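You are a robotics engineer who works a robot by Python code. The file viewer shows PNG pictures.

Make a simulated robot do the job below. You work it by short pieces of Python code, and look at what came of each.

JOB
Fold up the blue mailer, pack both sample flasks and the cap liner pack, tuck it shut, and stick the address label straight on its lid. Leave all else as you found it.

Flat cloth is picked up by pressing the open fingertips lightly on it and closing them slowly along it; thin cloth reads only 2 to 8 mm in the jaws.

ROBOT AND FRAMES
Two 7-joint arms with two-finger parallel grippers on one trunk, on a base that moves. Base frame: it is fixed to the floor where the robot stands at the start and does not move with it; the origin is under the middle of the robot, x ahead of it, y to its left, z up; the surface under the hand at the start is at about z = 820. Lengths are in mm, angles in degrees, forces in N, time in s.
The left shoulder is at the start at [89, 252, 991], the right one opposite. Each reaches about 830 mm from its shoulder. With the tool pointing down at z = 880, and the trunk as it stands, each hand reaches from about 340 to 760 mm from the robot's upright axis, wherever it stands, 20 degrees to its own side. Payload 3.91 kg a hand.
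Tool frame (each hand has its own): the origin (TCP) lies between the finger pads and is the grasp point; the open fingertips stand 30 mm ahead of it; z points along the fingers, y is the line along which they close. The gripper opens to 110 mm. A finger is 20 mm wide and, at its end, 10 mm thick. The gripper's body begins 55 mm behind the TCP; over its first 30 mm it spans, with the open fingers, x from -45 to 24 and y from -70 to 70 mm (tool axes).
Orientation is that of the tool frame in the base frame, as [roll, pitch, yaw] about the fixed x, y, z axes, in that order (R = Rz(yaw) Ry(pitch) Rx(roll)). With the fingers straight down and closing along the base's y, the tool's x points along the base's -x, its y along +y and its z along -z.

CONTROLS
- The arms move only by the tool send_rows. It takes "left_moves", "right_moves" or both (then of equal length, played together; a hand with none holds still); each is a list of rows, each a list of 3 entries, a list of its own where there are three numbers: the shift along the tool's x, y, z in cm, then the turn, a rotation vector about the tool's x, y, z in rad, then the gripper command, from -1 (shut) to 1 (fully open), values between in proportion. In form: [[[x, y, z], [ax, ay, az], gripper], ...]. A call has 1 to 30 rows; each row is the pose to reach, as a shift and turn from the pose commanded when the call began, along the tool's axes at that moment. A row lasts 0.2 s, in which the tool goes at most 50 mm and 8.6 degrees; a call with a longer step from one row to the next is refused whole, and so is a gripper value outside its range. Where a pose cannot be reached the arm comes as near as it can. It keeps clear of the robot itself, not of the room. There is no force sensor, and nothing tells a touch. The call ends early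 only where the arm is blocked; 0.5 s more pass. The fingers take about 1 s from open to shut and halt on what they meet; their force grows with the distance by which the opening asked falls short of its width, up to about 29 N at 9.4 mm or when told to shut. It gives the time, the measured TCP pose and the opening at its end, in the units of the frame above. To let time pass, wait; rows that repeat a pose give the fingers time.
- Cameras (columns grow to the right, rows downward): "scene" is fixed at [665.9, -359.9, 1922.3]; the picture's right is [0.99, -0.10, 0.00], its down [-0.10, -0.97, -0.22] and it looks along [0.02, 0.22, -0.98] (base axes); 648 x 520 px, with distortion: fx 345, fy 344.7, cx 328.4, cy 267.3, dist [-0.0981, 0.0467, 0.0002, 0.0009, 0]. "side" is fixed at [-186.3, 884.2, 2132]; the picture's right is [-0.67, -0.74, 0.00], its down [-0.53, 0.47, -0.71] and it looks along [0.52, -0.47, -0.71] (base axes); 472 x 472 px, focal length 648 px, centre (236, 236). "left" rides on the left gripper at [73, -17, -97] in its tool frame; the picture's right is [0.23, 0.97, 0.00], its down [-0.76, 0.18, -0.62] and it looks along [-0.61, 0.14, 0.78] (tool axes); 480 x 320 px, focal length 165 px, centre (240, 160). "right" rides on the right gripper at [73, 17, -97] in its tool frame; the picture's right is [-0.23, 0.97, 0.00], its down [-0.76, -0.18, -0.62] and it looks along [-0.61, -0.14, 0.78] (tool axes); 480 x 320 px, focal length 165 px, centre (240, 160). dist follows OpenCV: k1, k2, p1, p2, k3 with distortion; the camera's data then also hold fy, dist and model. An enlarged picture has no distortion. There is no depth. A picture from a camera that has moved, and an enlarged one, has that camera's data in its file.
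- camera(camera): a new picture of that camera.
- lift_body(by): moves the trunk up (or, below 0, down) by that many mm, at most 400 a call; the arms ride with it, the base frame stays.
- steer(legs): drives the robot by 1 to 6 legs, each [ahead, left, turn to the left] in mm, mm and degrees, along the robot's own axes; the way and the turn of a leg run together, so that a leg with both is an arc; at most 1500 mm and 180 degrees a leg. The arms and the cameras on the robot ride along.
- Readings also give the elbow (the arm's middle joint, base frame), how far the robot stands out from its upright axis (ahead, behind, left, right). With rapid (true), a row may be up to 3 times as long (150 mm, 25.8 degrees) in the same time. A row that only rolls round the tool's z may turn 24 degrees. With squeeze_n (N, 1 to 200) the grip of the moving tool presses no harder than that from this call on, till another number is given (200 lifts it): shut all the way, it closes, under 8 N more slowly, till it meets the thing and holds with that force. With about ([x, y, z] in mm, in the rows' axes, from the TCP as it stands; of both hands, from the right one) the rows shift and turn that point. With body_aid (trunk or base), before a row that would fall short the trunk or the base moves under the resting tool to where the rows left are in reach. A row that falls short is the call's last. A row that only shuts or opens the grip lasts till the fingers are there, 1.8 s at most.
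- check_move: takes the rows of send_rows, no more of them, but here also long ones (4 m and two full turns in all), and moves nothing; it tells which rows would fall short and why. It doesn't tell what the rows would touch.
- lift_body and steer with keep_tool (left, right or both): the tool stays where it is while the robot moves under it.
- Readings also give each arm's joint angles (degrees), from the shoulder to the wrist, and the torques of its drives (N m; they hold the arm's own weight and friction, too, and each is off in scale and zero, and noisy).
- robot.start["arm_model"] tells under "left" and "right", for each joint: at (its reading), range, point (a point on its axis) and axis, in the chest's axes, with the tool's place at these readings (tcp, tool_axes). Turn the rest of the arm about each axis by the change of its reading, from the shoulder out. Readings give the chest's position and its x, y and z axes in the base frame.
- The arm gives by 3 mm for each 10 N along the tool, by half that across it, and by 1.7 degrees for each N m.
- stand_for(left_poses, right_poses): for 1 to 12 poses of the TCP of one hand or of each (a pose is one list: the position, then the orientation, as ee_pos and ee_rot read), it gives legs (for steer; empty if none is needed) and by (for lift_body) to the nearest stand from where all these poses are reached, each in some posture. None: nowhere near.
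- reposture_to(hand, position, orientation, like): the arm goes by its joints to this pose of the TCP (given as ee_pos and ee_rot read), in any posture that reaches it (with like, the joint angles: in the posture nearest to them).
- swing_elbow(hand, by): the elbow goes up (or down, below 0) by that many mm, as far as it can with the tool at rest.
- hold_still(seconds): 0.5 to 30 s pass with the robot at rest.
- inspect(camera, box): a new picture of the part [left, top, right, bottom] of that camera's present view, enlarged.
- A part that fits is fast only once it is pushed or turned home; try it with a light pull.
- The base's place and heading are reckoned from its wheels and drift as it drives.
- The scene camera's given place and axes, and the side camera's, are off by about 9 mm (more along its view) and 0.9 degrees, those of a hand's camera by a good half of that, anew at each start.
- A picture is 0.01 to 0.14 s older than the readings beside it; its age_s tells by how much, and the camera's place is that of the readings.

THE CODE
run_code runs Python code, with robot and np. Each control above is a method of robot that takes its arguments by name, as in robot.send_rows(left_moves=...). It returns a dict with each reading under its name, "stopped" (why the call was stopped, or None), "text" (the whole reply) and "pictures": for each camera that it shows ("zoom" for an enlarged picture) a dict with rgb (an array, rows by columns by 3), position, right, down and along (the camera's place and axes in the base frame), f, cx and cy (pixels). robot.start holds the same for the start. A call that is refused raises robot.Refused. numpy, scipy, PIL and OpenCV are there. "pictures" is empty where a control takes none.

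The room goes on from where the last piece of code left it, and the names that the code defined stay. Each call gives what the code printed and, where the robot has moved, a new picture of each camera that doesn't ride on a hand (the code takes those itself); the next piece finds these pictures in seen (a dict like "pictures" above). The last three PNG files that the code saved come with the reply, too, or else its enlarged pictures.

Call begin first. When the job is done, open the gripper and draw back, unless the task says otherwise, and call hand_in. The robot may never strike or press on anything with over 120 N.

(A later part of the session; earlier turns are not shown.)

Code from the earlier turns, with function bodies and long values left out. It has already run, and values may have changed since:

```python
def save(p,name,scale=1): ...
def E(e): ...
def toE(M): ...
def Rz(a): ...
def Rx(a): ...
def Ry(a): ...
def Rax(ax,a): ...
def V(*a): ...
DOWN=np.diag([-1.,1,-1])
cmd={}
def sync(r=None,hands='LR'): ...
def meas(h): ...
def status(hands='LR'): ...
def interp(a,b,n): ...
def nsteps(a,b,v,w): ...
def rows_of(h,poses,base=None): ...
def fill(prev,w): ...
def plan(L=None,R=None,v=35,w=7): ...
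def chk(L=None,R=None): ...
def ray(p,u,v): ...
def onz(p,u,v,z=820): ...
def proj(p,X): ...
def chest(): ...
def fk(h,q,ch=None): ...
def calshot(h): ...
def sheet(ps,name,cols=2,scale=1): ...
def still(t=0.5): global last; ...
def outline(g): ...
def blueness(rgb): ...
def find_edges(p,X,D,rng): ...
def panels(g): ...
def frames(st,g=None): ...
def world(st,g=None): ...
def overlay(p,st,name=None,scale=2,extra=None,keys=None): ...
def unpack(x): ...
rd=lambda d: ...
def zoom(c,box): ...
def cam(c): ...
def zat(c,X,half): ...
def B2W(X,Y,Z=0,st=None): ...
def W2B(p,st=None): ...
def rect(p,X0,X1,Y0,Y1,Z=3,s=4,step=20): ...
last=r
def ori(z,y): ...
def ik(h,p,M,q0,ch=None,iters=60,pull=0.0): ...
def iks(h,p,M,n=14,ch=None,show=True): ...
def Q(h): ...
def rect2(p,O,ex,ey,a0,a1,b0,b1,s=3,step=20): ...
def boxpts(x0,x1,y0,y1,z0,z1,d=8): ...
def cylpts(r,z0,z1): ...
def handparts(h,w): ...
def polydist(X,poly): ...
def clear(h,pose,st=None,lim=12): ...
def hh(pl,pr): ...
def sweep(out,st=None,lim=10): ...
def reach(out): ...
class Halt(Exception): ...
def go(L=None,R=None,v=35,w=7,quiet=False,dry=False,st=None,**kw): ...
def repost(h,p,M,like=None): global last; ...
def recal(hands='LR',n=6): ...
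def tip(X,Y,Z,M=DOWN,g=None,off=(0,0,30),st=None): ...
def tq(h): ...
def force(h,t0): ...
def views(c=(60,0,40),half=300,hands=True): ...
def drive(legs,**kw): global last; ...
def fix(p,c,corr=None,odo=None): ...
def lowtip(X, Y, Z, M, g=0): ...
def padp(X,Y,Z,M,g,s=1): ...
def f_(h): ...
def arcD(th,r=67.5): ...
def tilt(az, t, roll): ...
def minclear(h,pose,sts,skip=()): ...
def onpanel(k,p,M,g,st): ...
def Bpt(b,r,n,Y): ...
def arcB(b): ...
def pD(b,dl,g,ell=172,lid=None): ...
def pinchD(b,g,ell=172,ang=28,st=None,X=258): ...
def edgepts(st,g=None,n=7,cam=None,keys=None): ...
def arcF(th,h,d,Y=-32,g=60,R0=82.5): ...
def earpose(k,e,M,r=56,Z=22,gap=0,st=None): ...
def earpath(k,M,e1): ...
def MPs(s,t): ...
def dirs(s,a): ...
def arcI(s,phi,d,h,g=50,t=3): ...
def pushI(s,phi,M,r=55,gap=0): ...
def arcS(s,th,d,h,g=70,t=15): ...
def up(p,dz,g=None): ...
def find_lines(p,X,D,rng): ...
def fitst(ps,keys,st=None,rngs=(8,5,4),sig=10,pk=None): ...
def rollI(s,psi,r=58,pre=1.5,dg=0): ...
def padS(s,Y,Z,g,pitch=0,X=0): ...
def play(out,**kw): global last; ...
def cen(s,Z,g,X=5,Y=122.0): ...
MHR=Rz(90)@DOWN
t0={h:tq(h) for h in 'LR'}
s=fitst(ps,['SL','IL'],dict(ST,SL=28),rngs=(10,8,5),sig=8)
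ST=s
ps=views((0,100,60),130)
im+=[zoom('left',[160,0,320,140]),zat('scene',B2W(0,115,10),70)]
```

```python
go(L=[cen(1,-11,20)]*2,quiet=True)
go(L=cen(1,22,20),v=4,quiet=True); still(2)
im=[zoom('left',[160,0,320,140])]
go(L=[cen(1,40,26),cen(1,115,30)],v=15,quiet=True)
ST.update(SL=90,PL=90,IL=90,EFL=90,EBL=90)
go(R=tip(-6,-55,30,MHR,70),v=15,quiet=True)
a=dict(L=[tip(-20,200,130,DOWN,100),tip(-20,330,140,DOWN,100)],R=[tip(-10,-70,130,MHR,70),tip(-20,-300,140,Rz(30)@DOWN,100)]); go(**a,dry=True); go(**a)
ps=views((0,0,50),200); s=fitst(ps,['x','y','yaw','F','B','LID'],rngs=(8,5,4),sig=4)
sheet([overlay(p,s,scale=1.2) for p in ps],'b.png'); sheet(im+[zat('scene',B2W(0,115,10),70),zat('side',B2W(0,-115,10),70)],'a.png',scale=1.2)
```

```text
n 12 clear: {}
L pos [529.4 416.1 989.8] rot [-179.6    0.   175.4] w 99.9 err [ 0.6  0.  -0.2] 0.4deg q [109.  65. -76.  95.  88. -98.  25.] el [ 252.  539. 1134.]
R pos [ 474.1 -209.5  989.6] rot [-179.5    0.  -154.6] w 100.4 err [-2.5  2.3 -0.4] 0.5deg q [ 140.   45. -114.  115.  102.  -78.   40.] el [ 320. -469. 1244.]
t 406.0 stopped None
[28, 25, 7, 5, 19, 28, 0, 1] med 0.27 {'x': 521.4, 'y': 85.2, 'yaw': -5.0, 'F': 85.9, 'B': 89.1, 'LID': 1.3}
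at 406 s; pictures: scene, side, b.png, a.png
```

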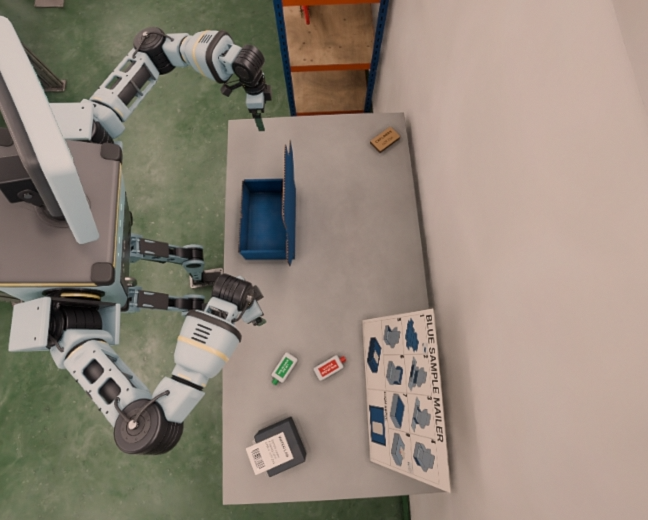

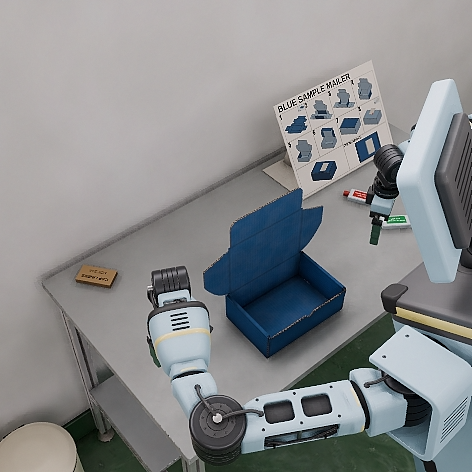

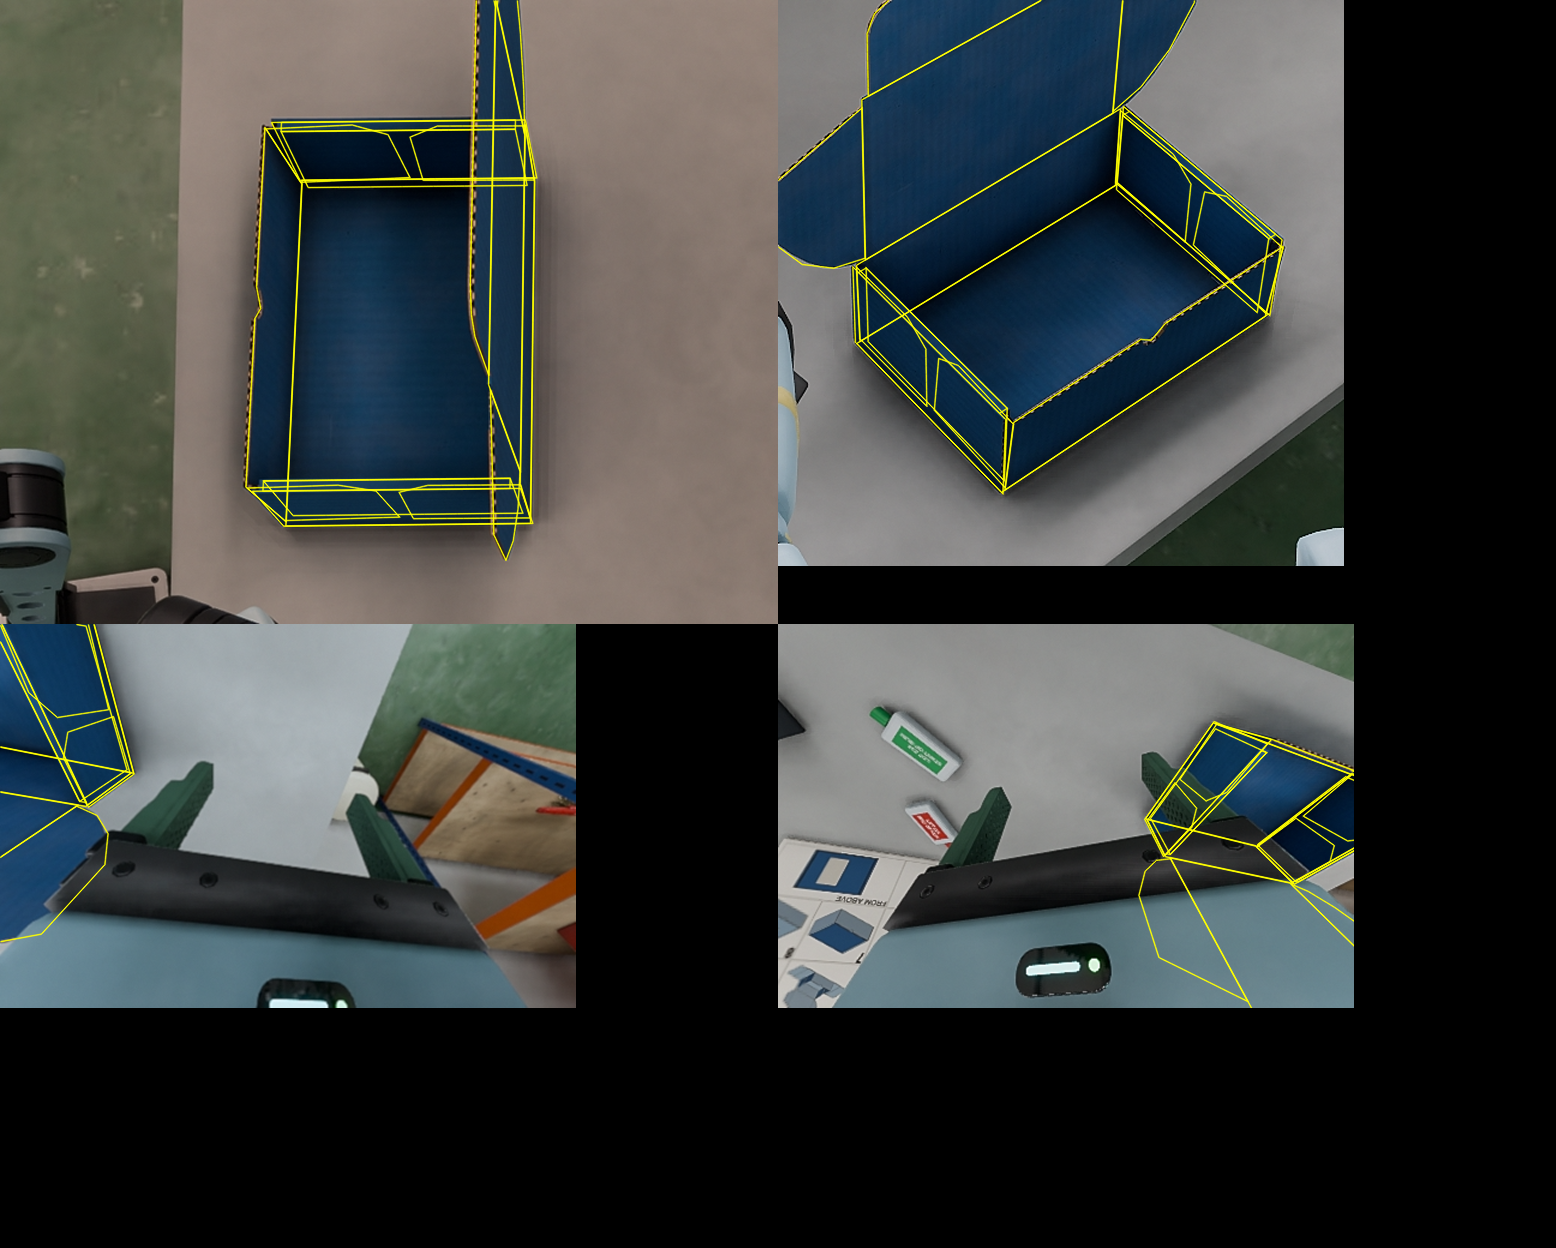

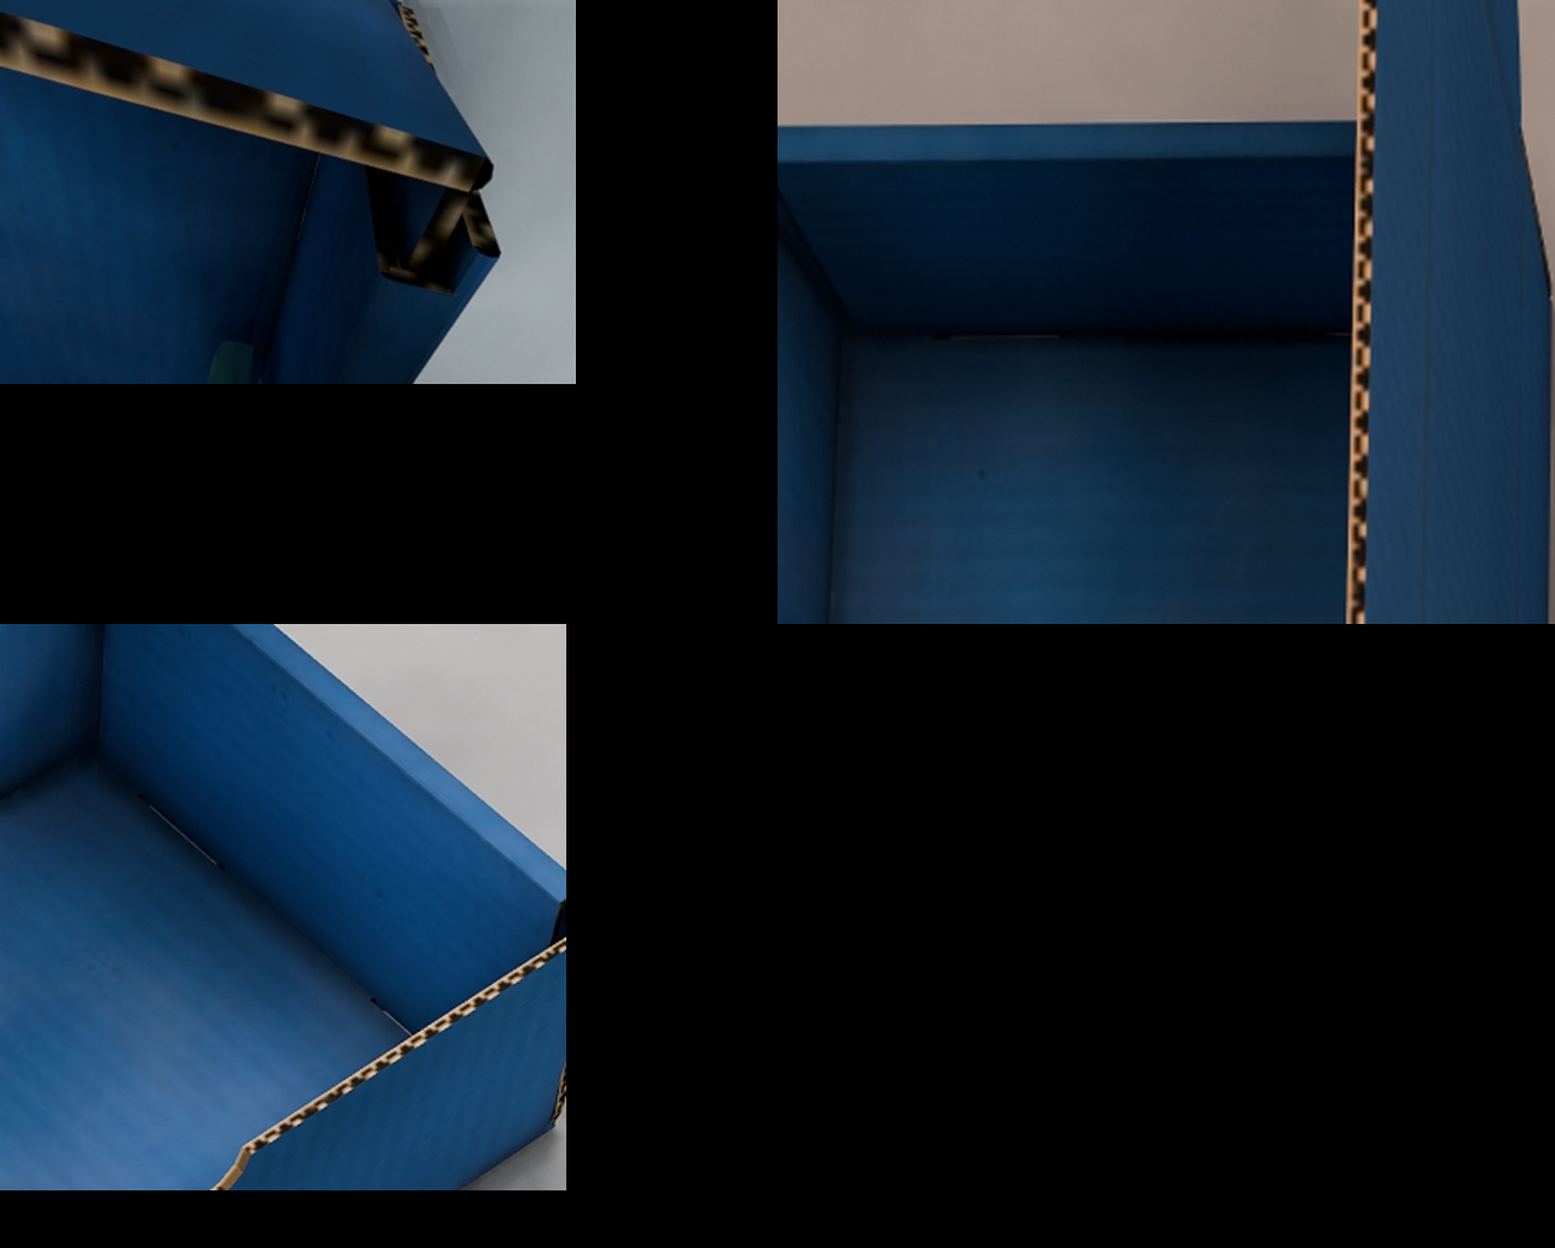

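```python
ST=s
def rectw(p,c,half,z,s=5,step=20): return rect2(p,V(0,0,z),V(1,0,0),V(0,1,0),c[0]-half,c[0]+half,c[1]-half,c[1]+half,s,step)
go(R=(V(560,-400,980),DOWN,100)); rp=cam('right')
go(R=(V(450,-200,990),Rz(0)@DOWN,100),quiet=True)
g0,r0,l0=V(540,-396,840),V(674,-408,840),V(952,368,840)
pg,pr_,pl=zat('scene',g0,65),zat('scene',r0,65),zat('scene',l0,65)
sheet([rectw(pg,g0,65,840),rectw(pr_,r0,65,840),rectw(rp,g0,65,840),rectw(zat('side',r0,65),r0,65,840)],'a.png')
sheet([rectw(pl,l0,65,840),rectw(zat('side',l0,65),l0,65,840)],'b.png')
```

```text
R pos [ 556.8 -398.9  981.7] rot [-179.8    0.1  180. ] w 100.4 err [-3.2  1.1  1.7] 0.2deg q [ 137.   57. -118.   89.  102.  -81.   28.] el [ 274. -517. 1216.]
t 407.8 stopped None
at 410 s; pictures: scene, side, a.png, b.png
```

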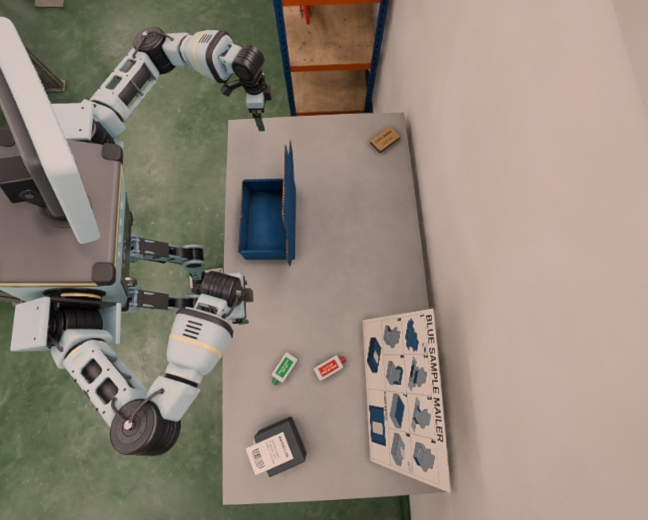

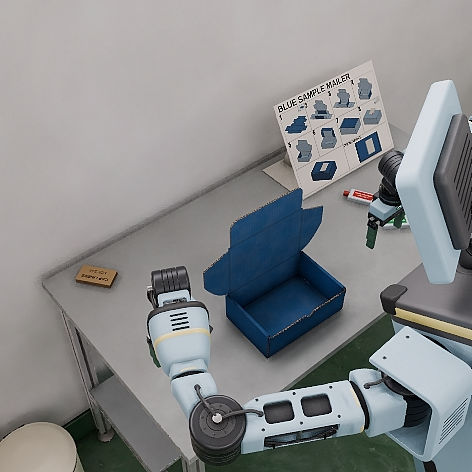

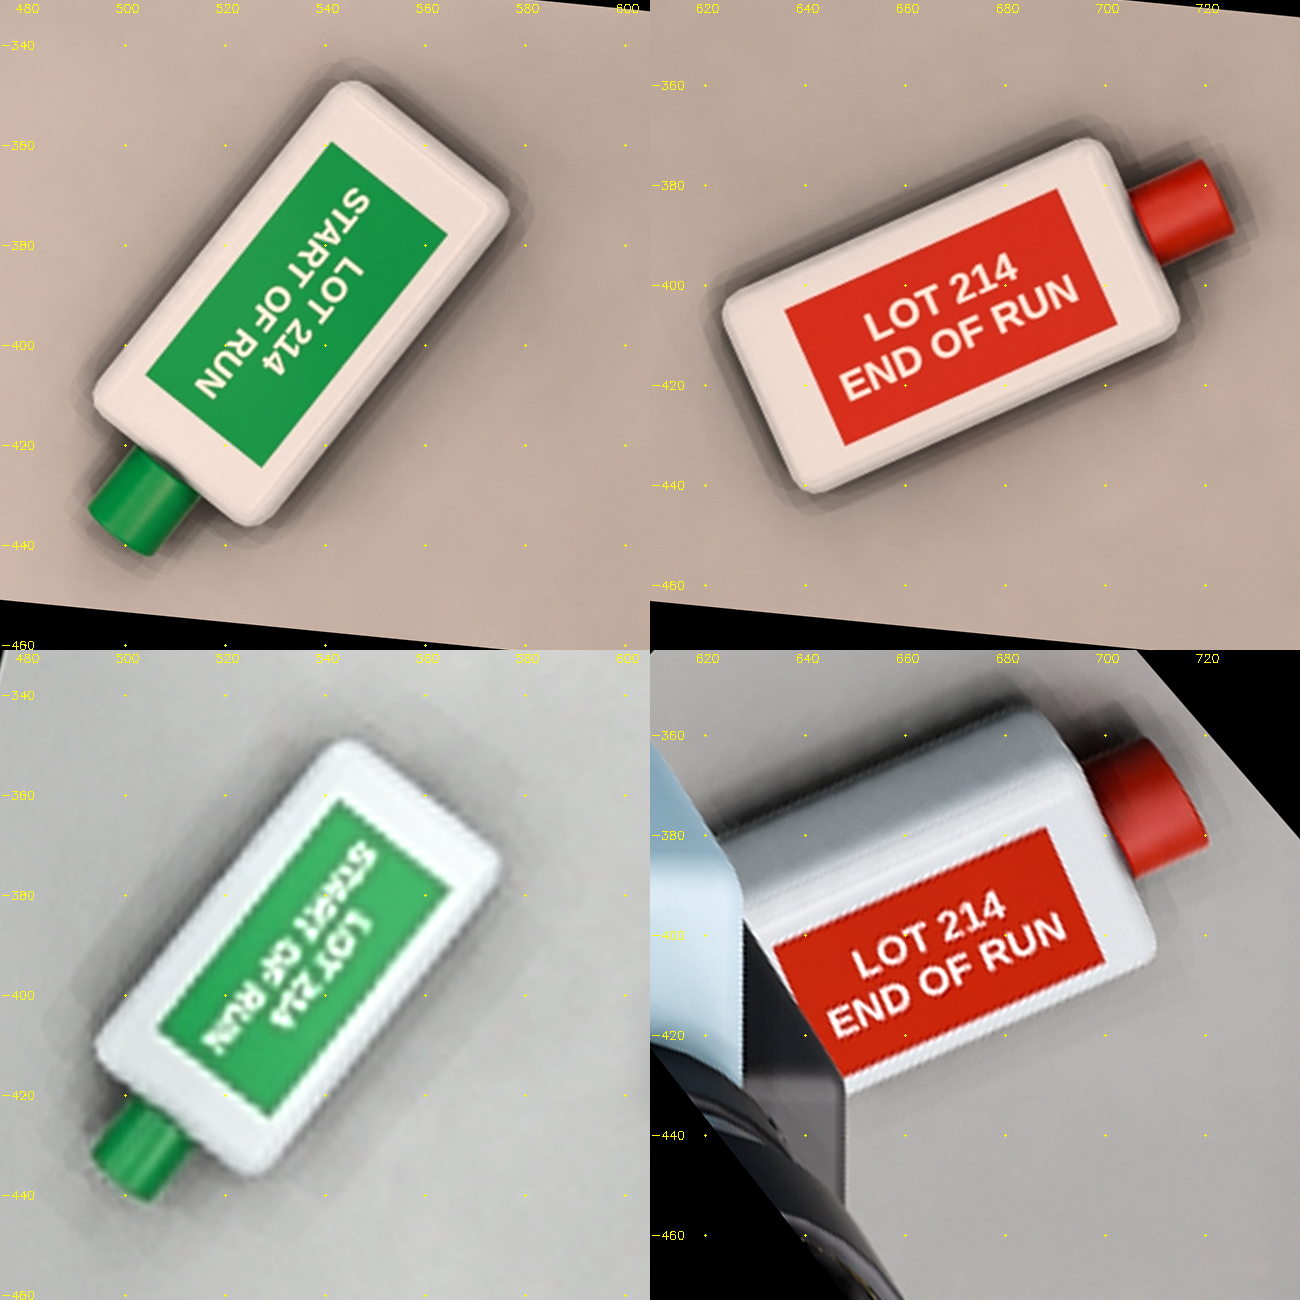

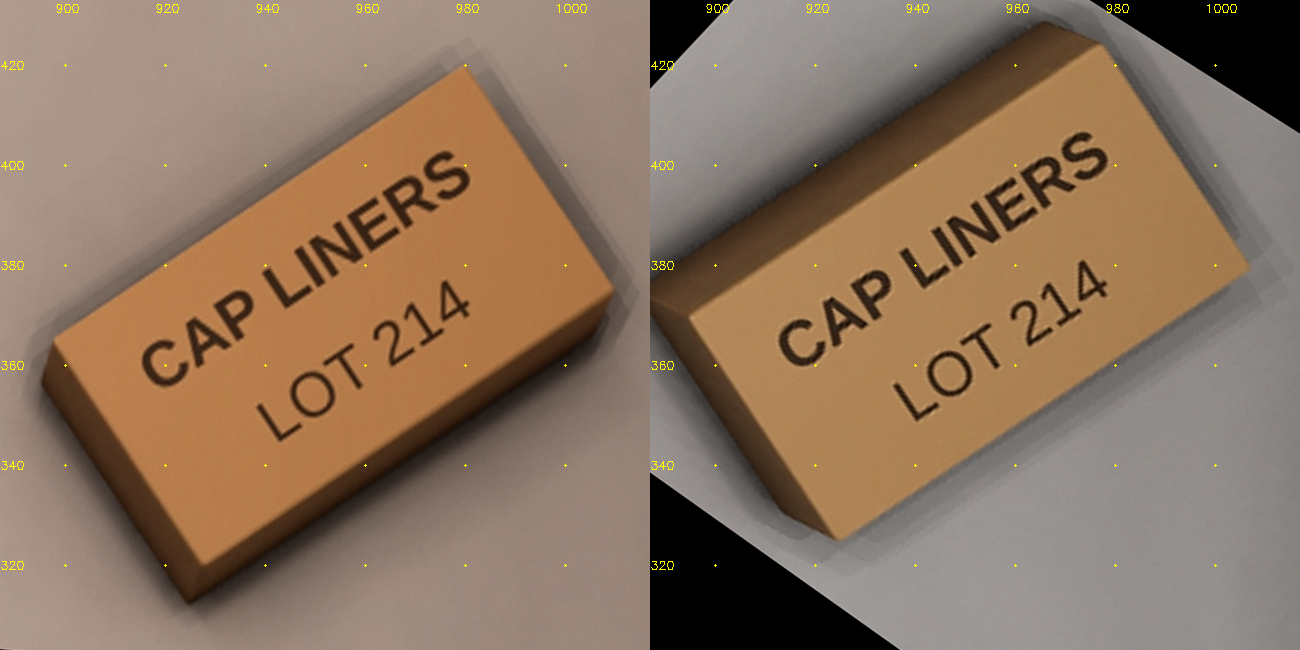

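```python
def wp(x,y,Z,yaw,g,M=DOWN): 
    Mw=Rz(yaw)@M; return (V(x,y,820+Z)-Mw@V(0,0,30),Mw,g)
go(R=wp(535,-392,60,51.4,70)); recal('R')
go(R=wp(535,-392,3,51.4,70),v=15); im=[cam('right')]
go(R=[(None,None,0)]*2,squeeze_n=15); im+=[cam('right')]
go(R=wp(535,-392,125,51.4,0),v=25); im+=[cam('right')]; sheet(im,'a.png',scale=1.4)
```

```text
R pos [ 533.4 -391.5  910.4] rot [-179.9   -0.1 -128.8] w 69.6 err [-1.6  0.5  0.4] 0.2deg q [ 133.   60. -121.   96.   97.  -74.  -18.] el [ 272. -526. 1184.]
t 411.7 stopped None
recal R [-1.8 -0.5  0.2] [-0.4  0.  -0.3] [0.4 0.5 0.7]
R pos [ 535.9 -390.8  850.8] rot [ 179.9    0.2 -128.4] w 69.6 err [ 0.9  1.2 -2.2] 0.3deg q [ 125.   58. -120.   93.   94.  -67.  -19.] el [ 282. -522. 1158.]
t 415.9 stopped None
R pos [ 536.  -390.8  850.8] rot [ 179.9    0.2 -128.4] w 43.4 err [ 1.   1.2 -2.2] 0.3deg q [ 125.   58. -120.   93.   94.  -67.  -19.] el [ 282. -522. 1158.]
t 417.6 stopped None
R pos [ 535.9 -393.4  974.4] rot [ 179.9    0.2 -128.5] w 43.4 err [ 0.9 -1.4 -0.6] 0.2deg q [ 136.   62. -113.   96.   99.  -84.  -19.] el [ 258. -530. 1194.]
t 419.0 stopped None
at 419 s; pictures: scene, side, a.png
```

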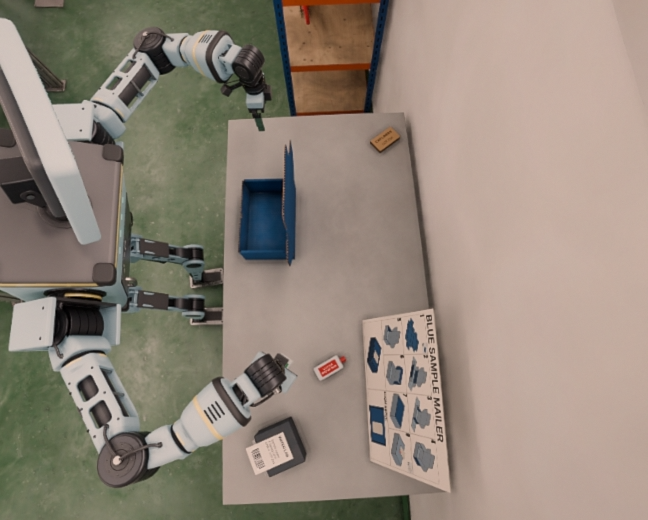

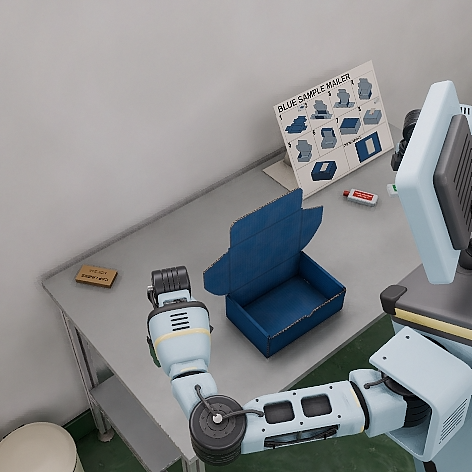

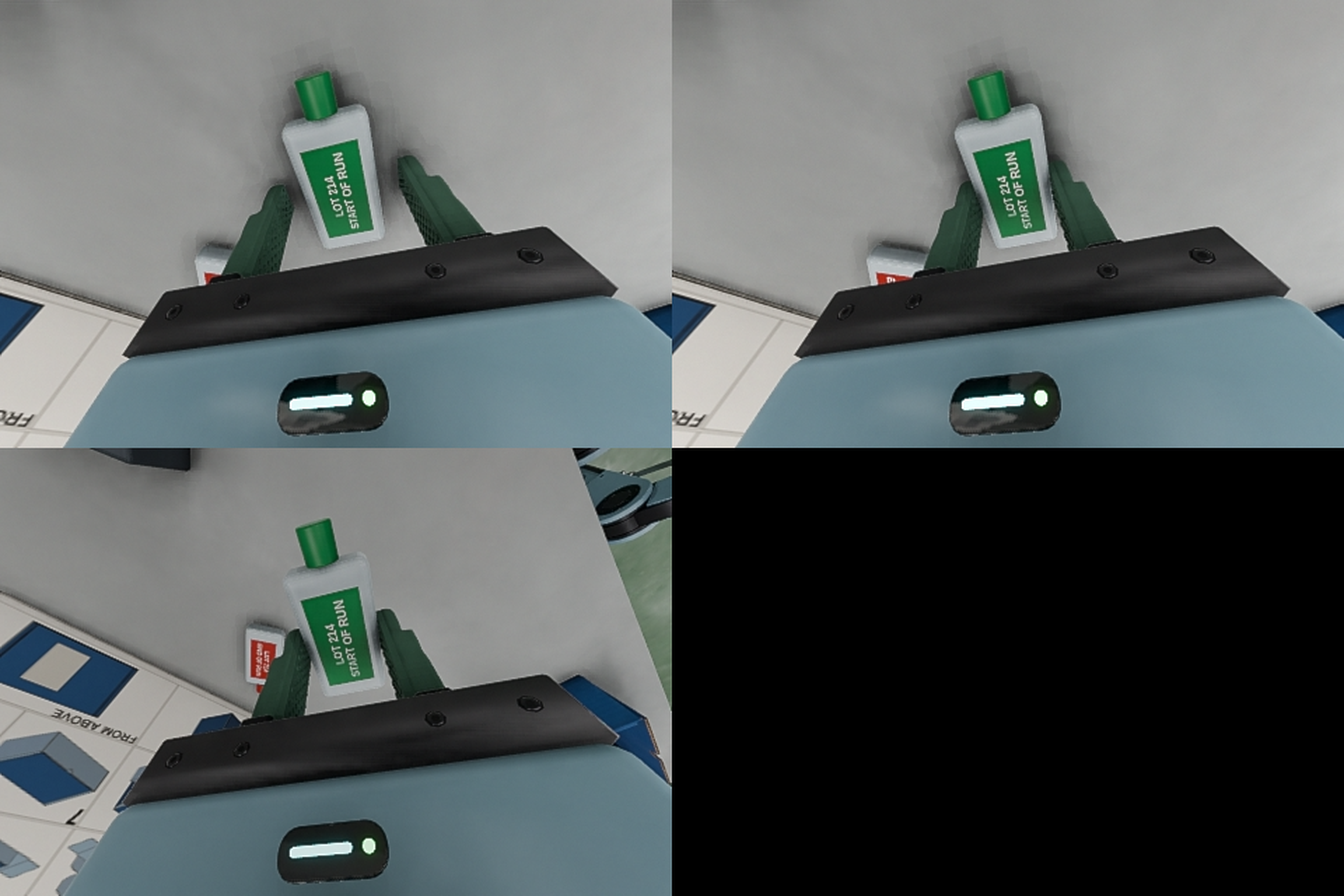

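```python
a=dict(R=[tip(-10,-200,125,DOWN,0),tip(5,-5,125,DOWN,0),tip(19,-5,110,DOWN,0),tip(19,-5,14,DOWN,0)]); go(**a,dry=True); go(**a,v=25)
t0['R']=tq('R')
for Z in (9,6.5,5):
    go(R=tip(19,-5,Z),quiet=True); print(Z,f_('R'),meas('R')[0][2]-850)
go(R=[(None,None,54)]*3,quiet=True); im=[cam('right')]
go(R=[tip(19,-5,60),tip(5,-5,125),tip(-10,-200,125)],v=25); im+=[zat('scene',B2W(0,0,10),140)]; sheet(im,'a.png',scale=1.3)
```

```text
n 19 clear: {}
R pos [536.9  79.5 864.6] rot [179.6   0.1 175.2] w 43.4 err [-3.   0.9  0.6] 0.4deg q [ 120.   -7. -115.   66.  105.  -68.   75.] el [ 410. -184. 1158.]
t 424.5 stopped None
9 [ 0.1 -0.2 -0.3] 10.0
6.5 [0.3 0.1 0. ] 8.100000000000023
5 [ 0.1 -0.3 -0.3] 7.0
R pos [ 493.6 -113.3  977.1] rot [179.7   0.2 175.2] w 54.4 err [-0.5 -0.1  2.1] 0.4deg q [ 139.   28. -114.  106.  106.  -72.   76.] el [ 373. -382. 1253.]
t 430.3 stopped None
at 430 s; pictures: scene, side, a.png
```

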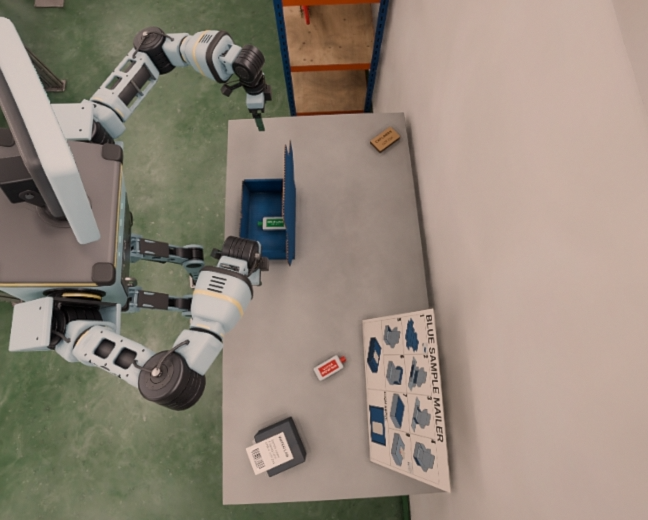

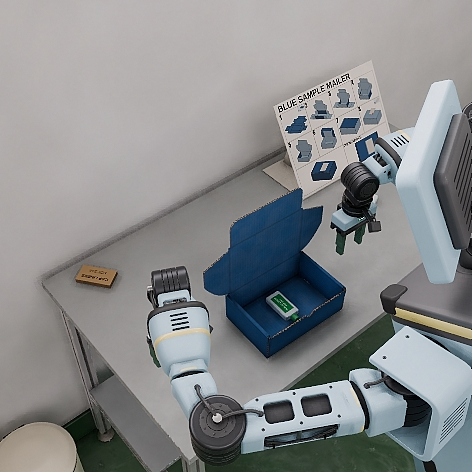

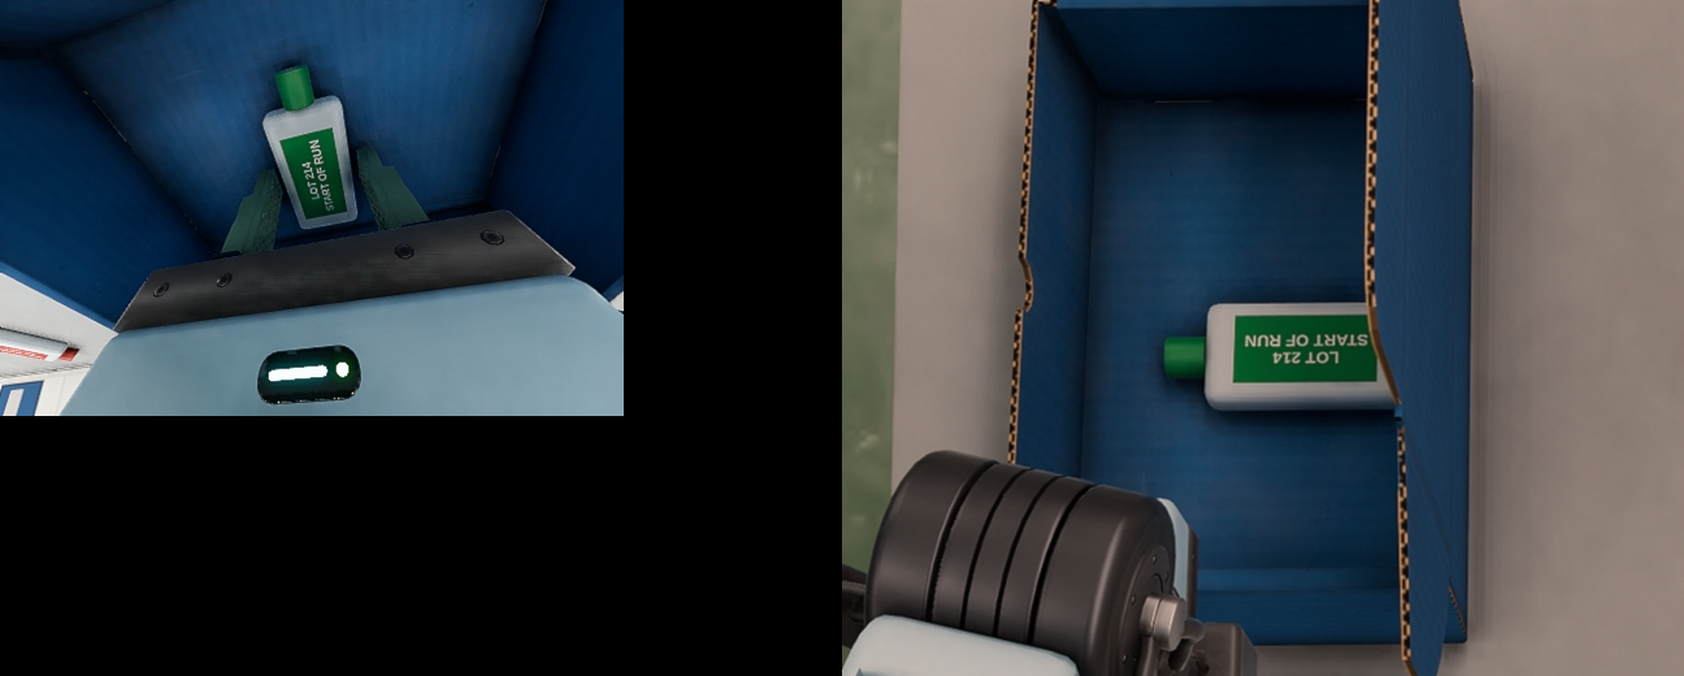

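```python
go(R=[wp(600,-380,110,24,70),wp(669,-406,50,24,70)],quiet=True); recal('R',4)
go(R=wp(669,-406,3.5,24,70),v=12); im=[cam('right')]
go(R=[(None,None,0)]*2); zg=meas('R')[0][2]-850
go(R=wp(669,-406,125,24,0),v=25,quiet=True); im+=[cam('right')]
a=dict(R=[tip(-10,-220,125,DOWN,0),tip(5,-70,125,DOWN,0),tip(13,-70,110,DOWN,0),tip(13,-70,14,DOWN,0)]); go(**a,dry=True); go(**a,v=25)
im+=[cam('right')]
t0['R']=tq('R')
for Z in np.arange(9,0,-1.5):
    go(R=tip(13,-70,Z),quiet=True); f=f_('R'); print(Z,f,meas('R')[0][2]-850)
    if f[2]>1.5: break
go(R=[(None,None,54)]*3,quiet=True); im+=[cam('right')]
go(R=[tip(13,-70,60),tip(0,-70,125),tip(-20,-260,135)],v=25); sheet(im,'a.png',scale=1.3); save(zat('scene',B2W(0,0,10),140),'b.png')
```

```text
recal R [1.1 2.4 0.5] [ 0.5 -0.1 -0.1] [0.8 0.8 0.8]
R pos [ 668.9 -406.1  852.9] rot [-179.9   -0.1 -155.6] w 70.3 err [-0.1 -0.1 -0.6] 0.4deg q [ 114.   35. -112.   45.  106.  -73.  -16.] el [ 372. -416. 1125.]
t 436.9 stopped None
R pos [ 668.8 -406.2  852.8] rot [-179.9   -0.1 -155.6] w 43.3 err [-0.2 -0.2 -0.7] 0.4deg q [ 114.   35. -112.   45.  106.  -73.  -16.] el [ 372. -416. 1125.]
t 438.4 stopped None
n 19 clear: {'R-body-PR': (9, 18)}
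R pos [524.2  13.6 863.2] rot [-179.8    0.1  175.7] w 43.3 err [-4.1 -0.8 -0.8] 0.7deg q [ 125.    4. -118.   82.  103.  -65.   78.] el [ 416. -244. 1178.]
t 445.5 stopped None
9.0 [-0.5 -0.8  1.9] 7.100000000000023
R pos [ 476.  -173.9  983.1] rot [-179.9    0.2  175.3] w 54.4 err [-3.  -1.8 -1.9] 0.3deg q [ 142.   39. -117.  114.  105.  -73.   73.] el [ 339. -437. 1256.]
t 450.4 stopped None
at 450 s; pictures: scene, side, a.png, b.png
```

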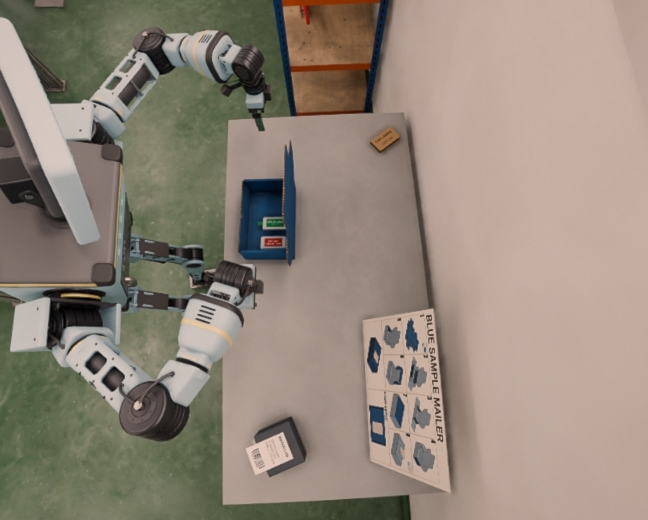

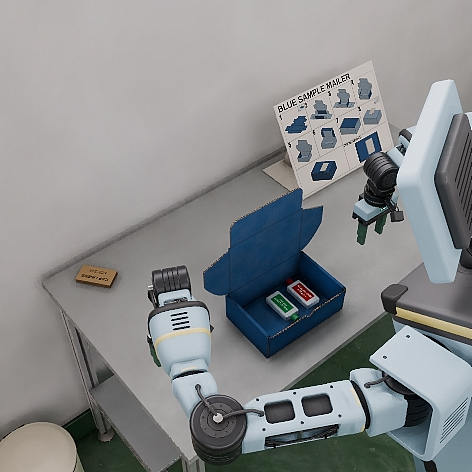

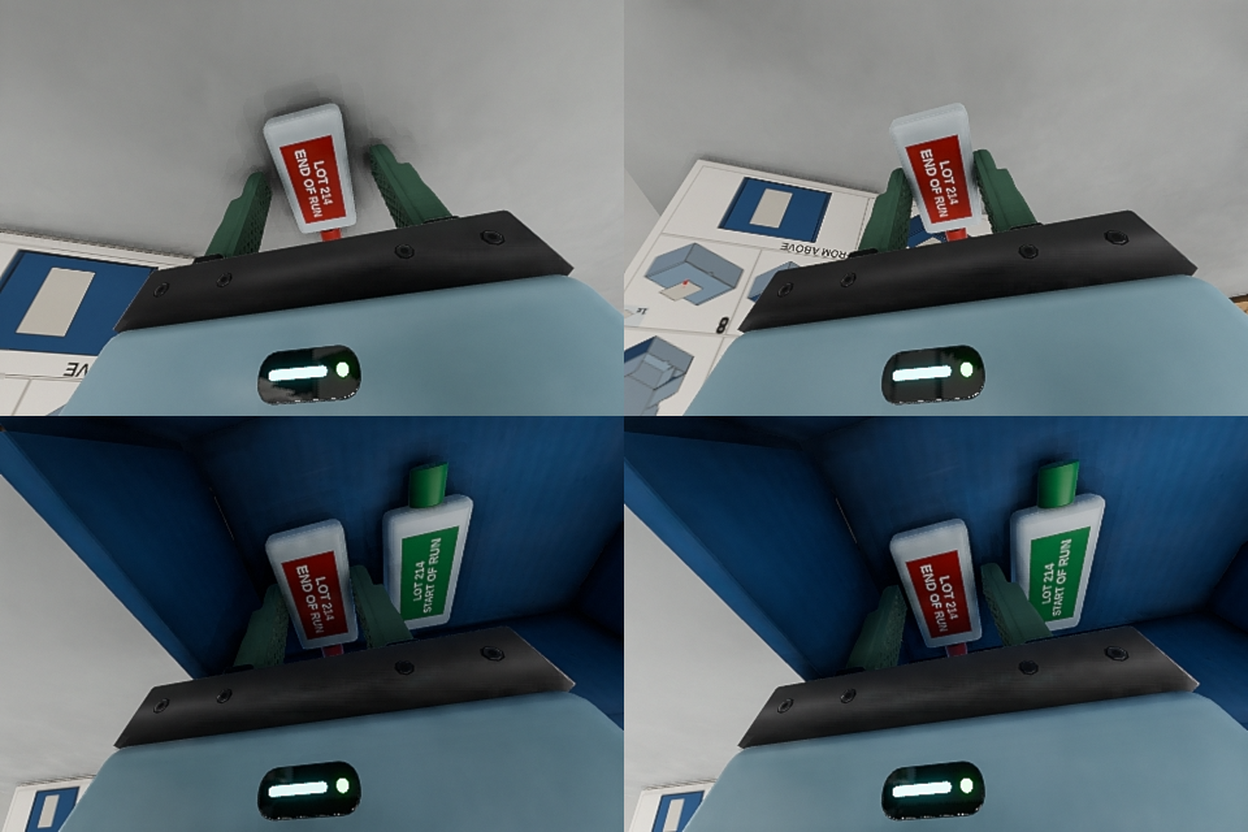

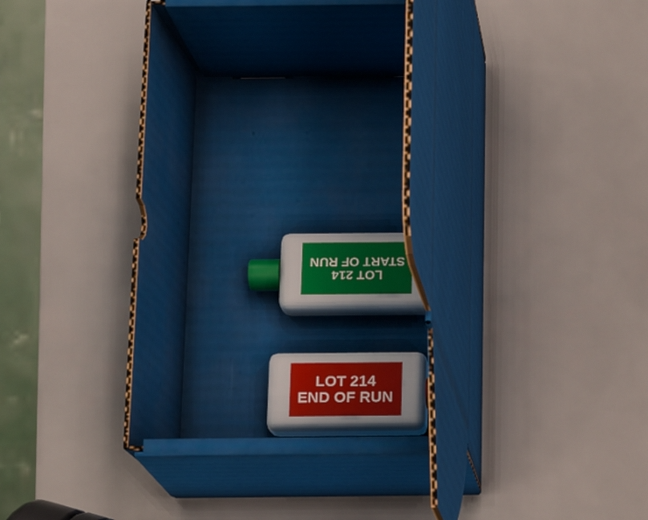

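```python
def armclear(h,q,ch=None,st=None):
    t,R_,pp,ax=fk(h,q,ch); T,Pn=frames(st or ST); out=[]
    for a,b,r in ((pp[1],pp[3],55),(pp[3],pp[5],55)):
        X=a+(b-a)*np.linspace(0,1,25)[:,None]
        d=min((polydist((X-T[k][1])@T[k][0],Pn[k][3]).min()-r,k) for k in Pn)
        on=X[:,0]>330; out.append((round(d[0]),d[1],round((X[on,2].min()-820-r)) if on.any() else None))
    return out
def MLn(p): return Rz(33.5)@Ry(-p)@DOWN
cp,cR=chest()
for dx,dy in ((140,150),(150,170),(120,170)):
  for p in (35,45):
    P=wp(957,373.5,6,0,80,MLn(p)); ch=(cp+V(dx,dy,0),cR); q,e=ik('L',P[0],P[1],Q('L'),ch,pull=.1)
    print(dx,dy,p,q.round(0),round(e,3),armclear('L',q,ch),{'-'.join(k):round(v) for k,v in clear('L',P,ST,25).items()})
print(last['robot x, y, heading'],last['stands out'],cp)
```

```text
140 150 35 [103.  -8. -85.   2.  53. -54.  56.] 0.084 [(55, 'DL', 200), (3, 'DL', 128)] {'f+-table': 0, 'f--table': 0}
140 150 45 [ 98.   1. -79.  24.  29. -58.  73.] 0.0 [(82, 'DL', 177), (26, 'DL', 107)] {'f+-table': -1, 'f--table': -1, 'cam-table': 18}
150 170 35 [102.  -3. -83.  15.  47. -60.  64.] 0.072 [(77, 'DL', 196), (35, 'DL', 130)] {'f+-table': 0, 'f--table': 0}
150 170 45 [ 98.   2. -79.  31.  28. -63.  77.] 0.0 [(101, 'DL', 173), (44, 'DL', 107)] {'f+-table': -1, 'f--table': -1, 'cam-table': 18}
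120 170 35 [103.   4. -93.  30.  52. -63.  72.] 0.182 [(127, 'DL', 195), (53, 'DL', 123)] {'f+-table': 0, 'f--table': 0}
120 170 45 [100. -11. -91.   2.  44. -50.  68.] 0.125 [(75, 'DL', 185), (-6, 'DL', 103)] {'f+-table': -1, 'f--table': -1, 'cam-table': 18}
[23.7, -0.6, 0.2] [560.0, 287.0, 610.0, 513.0] [  63.2   -0.5 1155.1]
at 450 s; pictures: none, as the robot has not moved
```

```python
go(R=(V(380,-400,1100),DOWN,54),L=(V(520,420,1090),MLn(25),80))
last=robot.lift_body(by=-110); sync(last); print(last['chest position'],last['stands out'],last['stopped']); status()
cp,cR=chest()
for dx,dy in ((125,170),(140,170)):
  for p in (38,44):
    P=wp(957,373.5,6,0,80,MLn(p)); ch=(cp+V(dx,dy,0),cR); q,e=ik('L',P[0],P[1],Q('L'),ch,pull=.05)
    print(dx,dy,p,q.round(0),round(e,3),armclear('L',q,ch))
```

```text
L pos [ 520.3  419.4 1091. ] rot [-179.7   24.8 -146.4] w 80.0 err [ 0.3 -0.6  1. ] 0.3deg q [ 118.   69.  -70.  112.   74. -103.   70.] el [ 223.  554. 1157.]
R pos [ 379.3 -401.4 1098.7] rot [-179.7    0.3 -179.6] w 54.4 err [-0.7 -1.4 -1.3] 0.6deg q [ 158.   82. -106.  123.  108. -108.   43.] el [ 146. -577. 1184.]
t 452.5 stopped None
[84.3, -0.5, 1049.4] [545.0, 316.0, 624.0, 651.0] None
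L pos [520.6 420.9 980.4] rot [-179.7   24.7 -146.4] w 80.0 err [0. 0. 0.] 0.0deg q [  96.   64.  -35.  116.   66. -115.   67.] el [252. 545. 989.]
R pos [ 377.9 -401.5  989.6] rot [-179.7    0.4 -179.7] w 54.4 err [0. 0. 0.] 0.0deg q [ 107.   83.  -43.  126.  107. -115.   46.] el [ 166. -580. 1041.]
t 454.4 stopped None
125 170 38 [113.   2. -62.  32.  28. -75.  62.] 0.0 [(100, 'DL', 115), (54, 'DL', 115)]
125 170 44 [110.   5. -64.  41.  22. -76.  68.] 0.0 [(117, 'DL', 97), (56, 'DL', 97)]
140 170 38 [111.   7. -63.  43.  28. -81.  66.] 0.0 [(121, 'DL', 101), (72, 'DL', 101)]
140 170 44 [108.   9. -64.  50.  22. -81.  70.] 0.0 [(133, 'DL', 87), (70, 'DL', 87)]
at 454 s; pictures: scene, side
```

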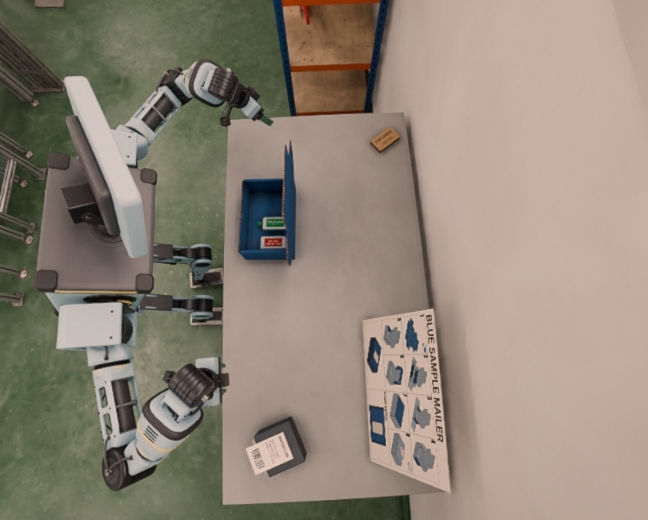

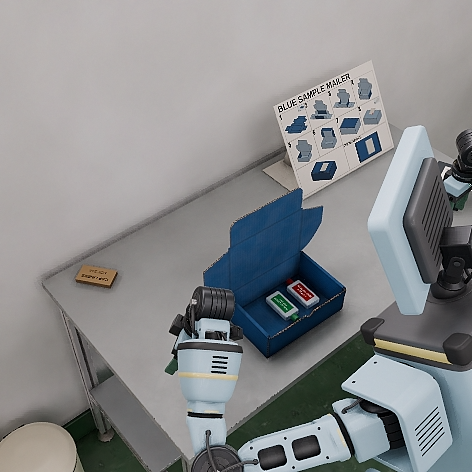

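```python
drive([[0,170,0],[125,0,0]])
M=MLn(40)
a=dict(L=[wp(800,500,130,0,80,M),wp(930,365,55,0,80,M)]); o=plan(**a); q=Q('L')
for p in o['L'][::2]: q,e=ik('L',p[0],p[1],q); print(armclear('L',q),round(e,3),end='; ')
go(**a); recal('L',4); print(armclear('L',Q('L')))
lp=cam('left'); sheet([rectw(lp,l0,65,832.5),rectw(zat('scene',l0,65),l0,65,832.5)],'b.png')
```

```text
[143.2, 162.1, 0.4] None [545.0, 315.0, 624.0, 651.0]
[(272, 'F', 106), (224, 'DL', 106)] 0.0; [(271, 'F', 100), (173, 'DL', 100)] 0.0; [(262, 'SL', 101), (132, 'DL', 101)] 0.0; [(245, 'SL', 97), (106, 'DL', 97)] 0.0; [(205, 'DL', 99), (88, 'DL', 99)] 0.0; [(134, 'DL', 111), (61, 'DL', 111)] 0.0; L pos [913.8 356.1 898.1] rot [ 179.9   39.9 -146.4] w 80.0 err [-0.1  1.7  0.1] 0.2deg q [115.  10. -69.  51.  34. -85.  69.] el [ 551.  450. 1004.]
t 460.4 stopped None
recal L [ 0.1  1.7 -0.6] [-0.1  0.1  0.1] [1.2 0.5 1.6]
[(140, 'DL', 128), (65, 'DL', 128)]
at 463 s; pictures: scene, side, b.png
```

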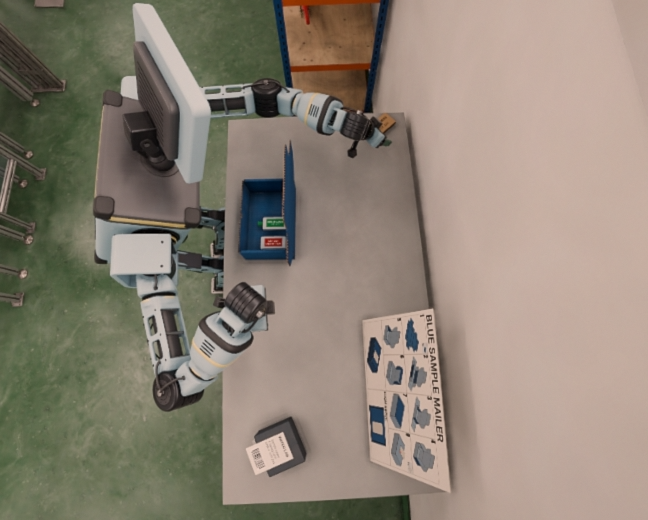

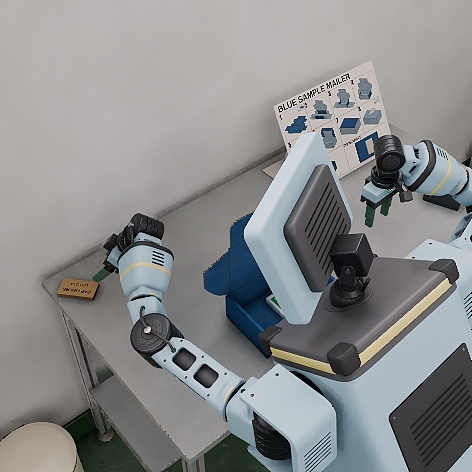

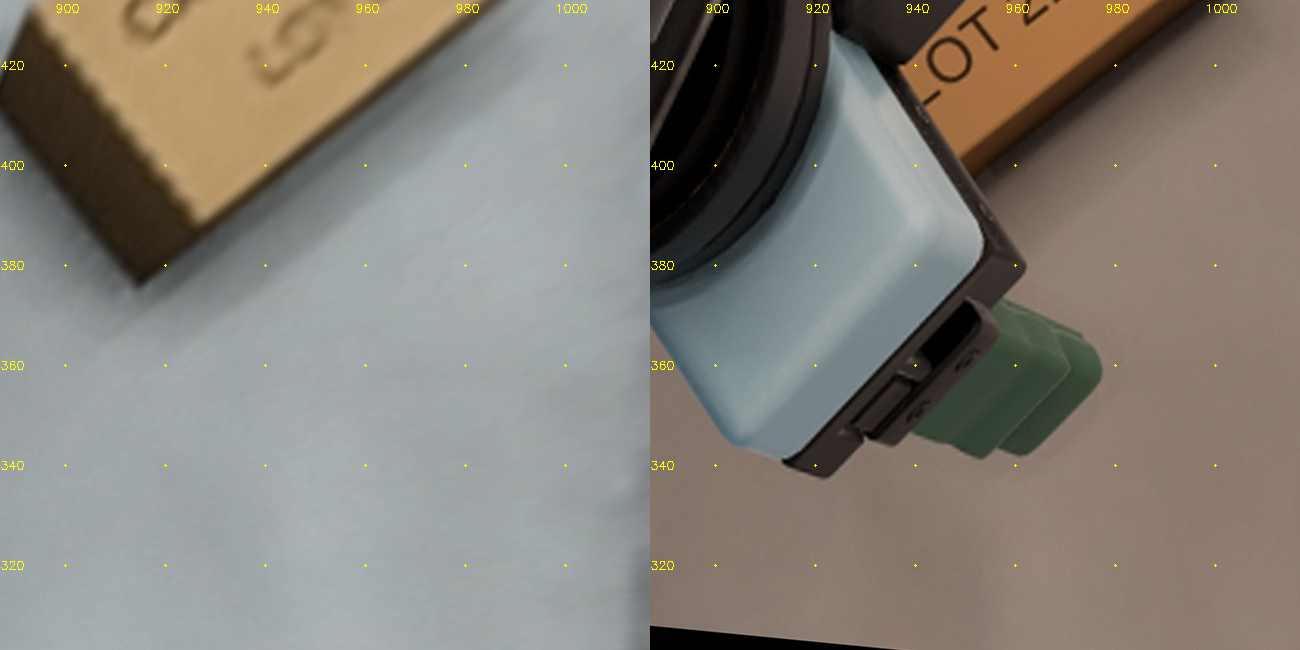

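```python
go(L=wp(850,380,110,0,80,M))
l1=V(950,430,832.5); lp=cam('left'); sheet([rectw(lp,l1,75,832.5,4),rectw(zat('scene',l1,75),l1,75,832.5,4),rectw(zat('side',l1,75),l1,75,832.5,4)],'b.png'); save(lp,'a.png',2)
d=np.abs(seen['scene']['rgb'].astype(int)-robot.start['pictures']['scene']['rgb']).sum(2); save(np.clip(d,0,255).astype(np.uint8),'c.png')
```

```text
L pos [834.4 369.2 954.5] rot [ 179.9   40.1 -146.4] w 80.0 err [ 0.5 -0.2  1.5] 0.2deg q [ 114.   22.  -65.   81.   36. -104.   76.] el [ 540.  523. 1002.]
t 464.1 stopped None
at 464 s; pictures: scene, side, b.png, a.png, c.png
```

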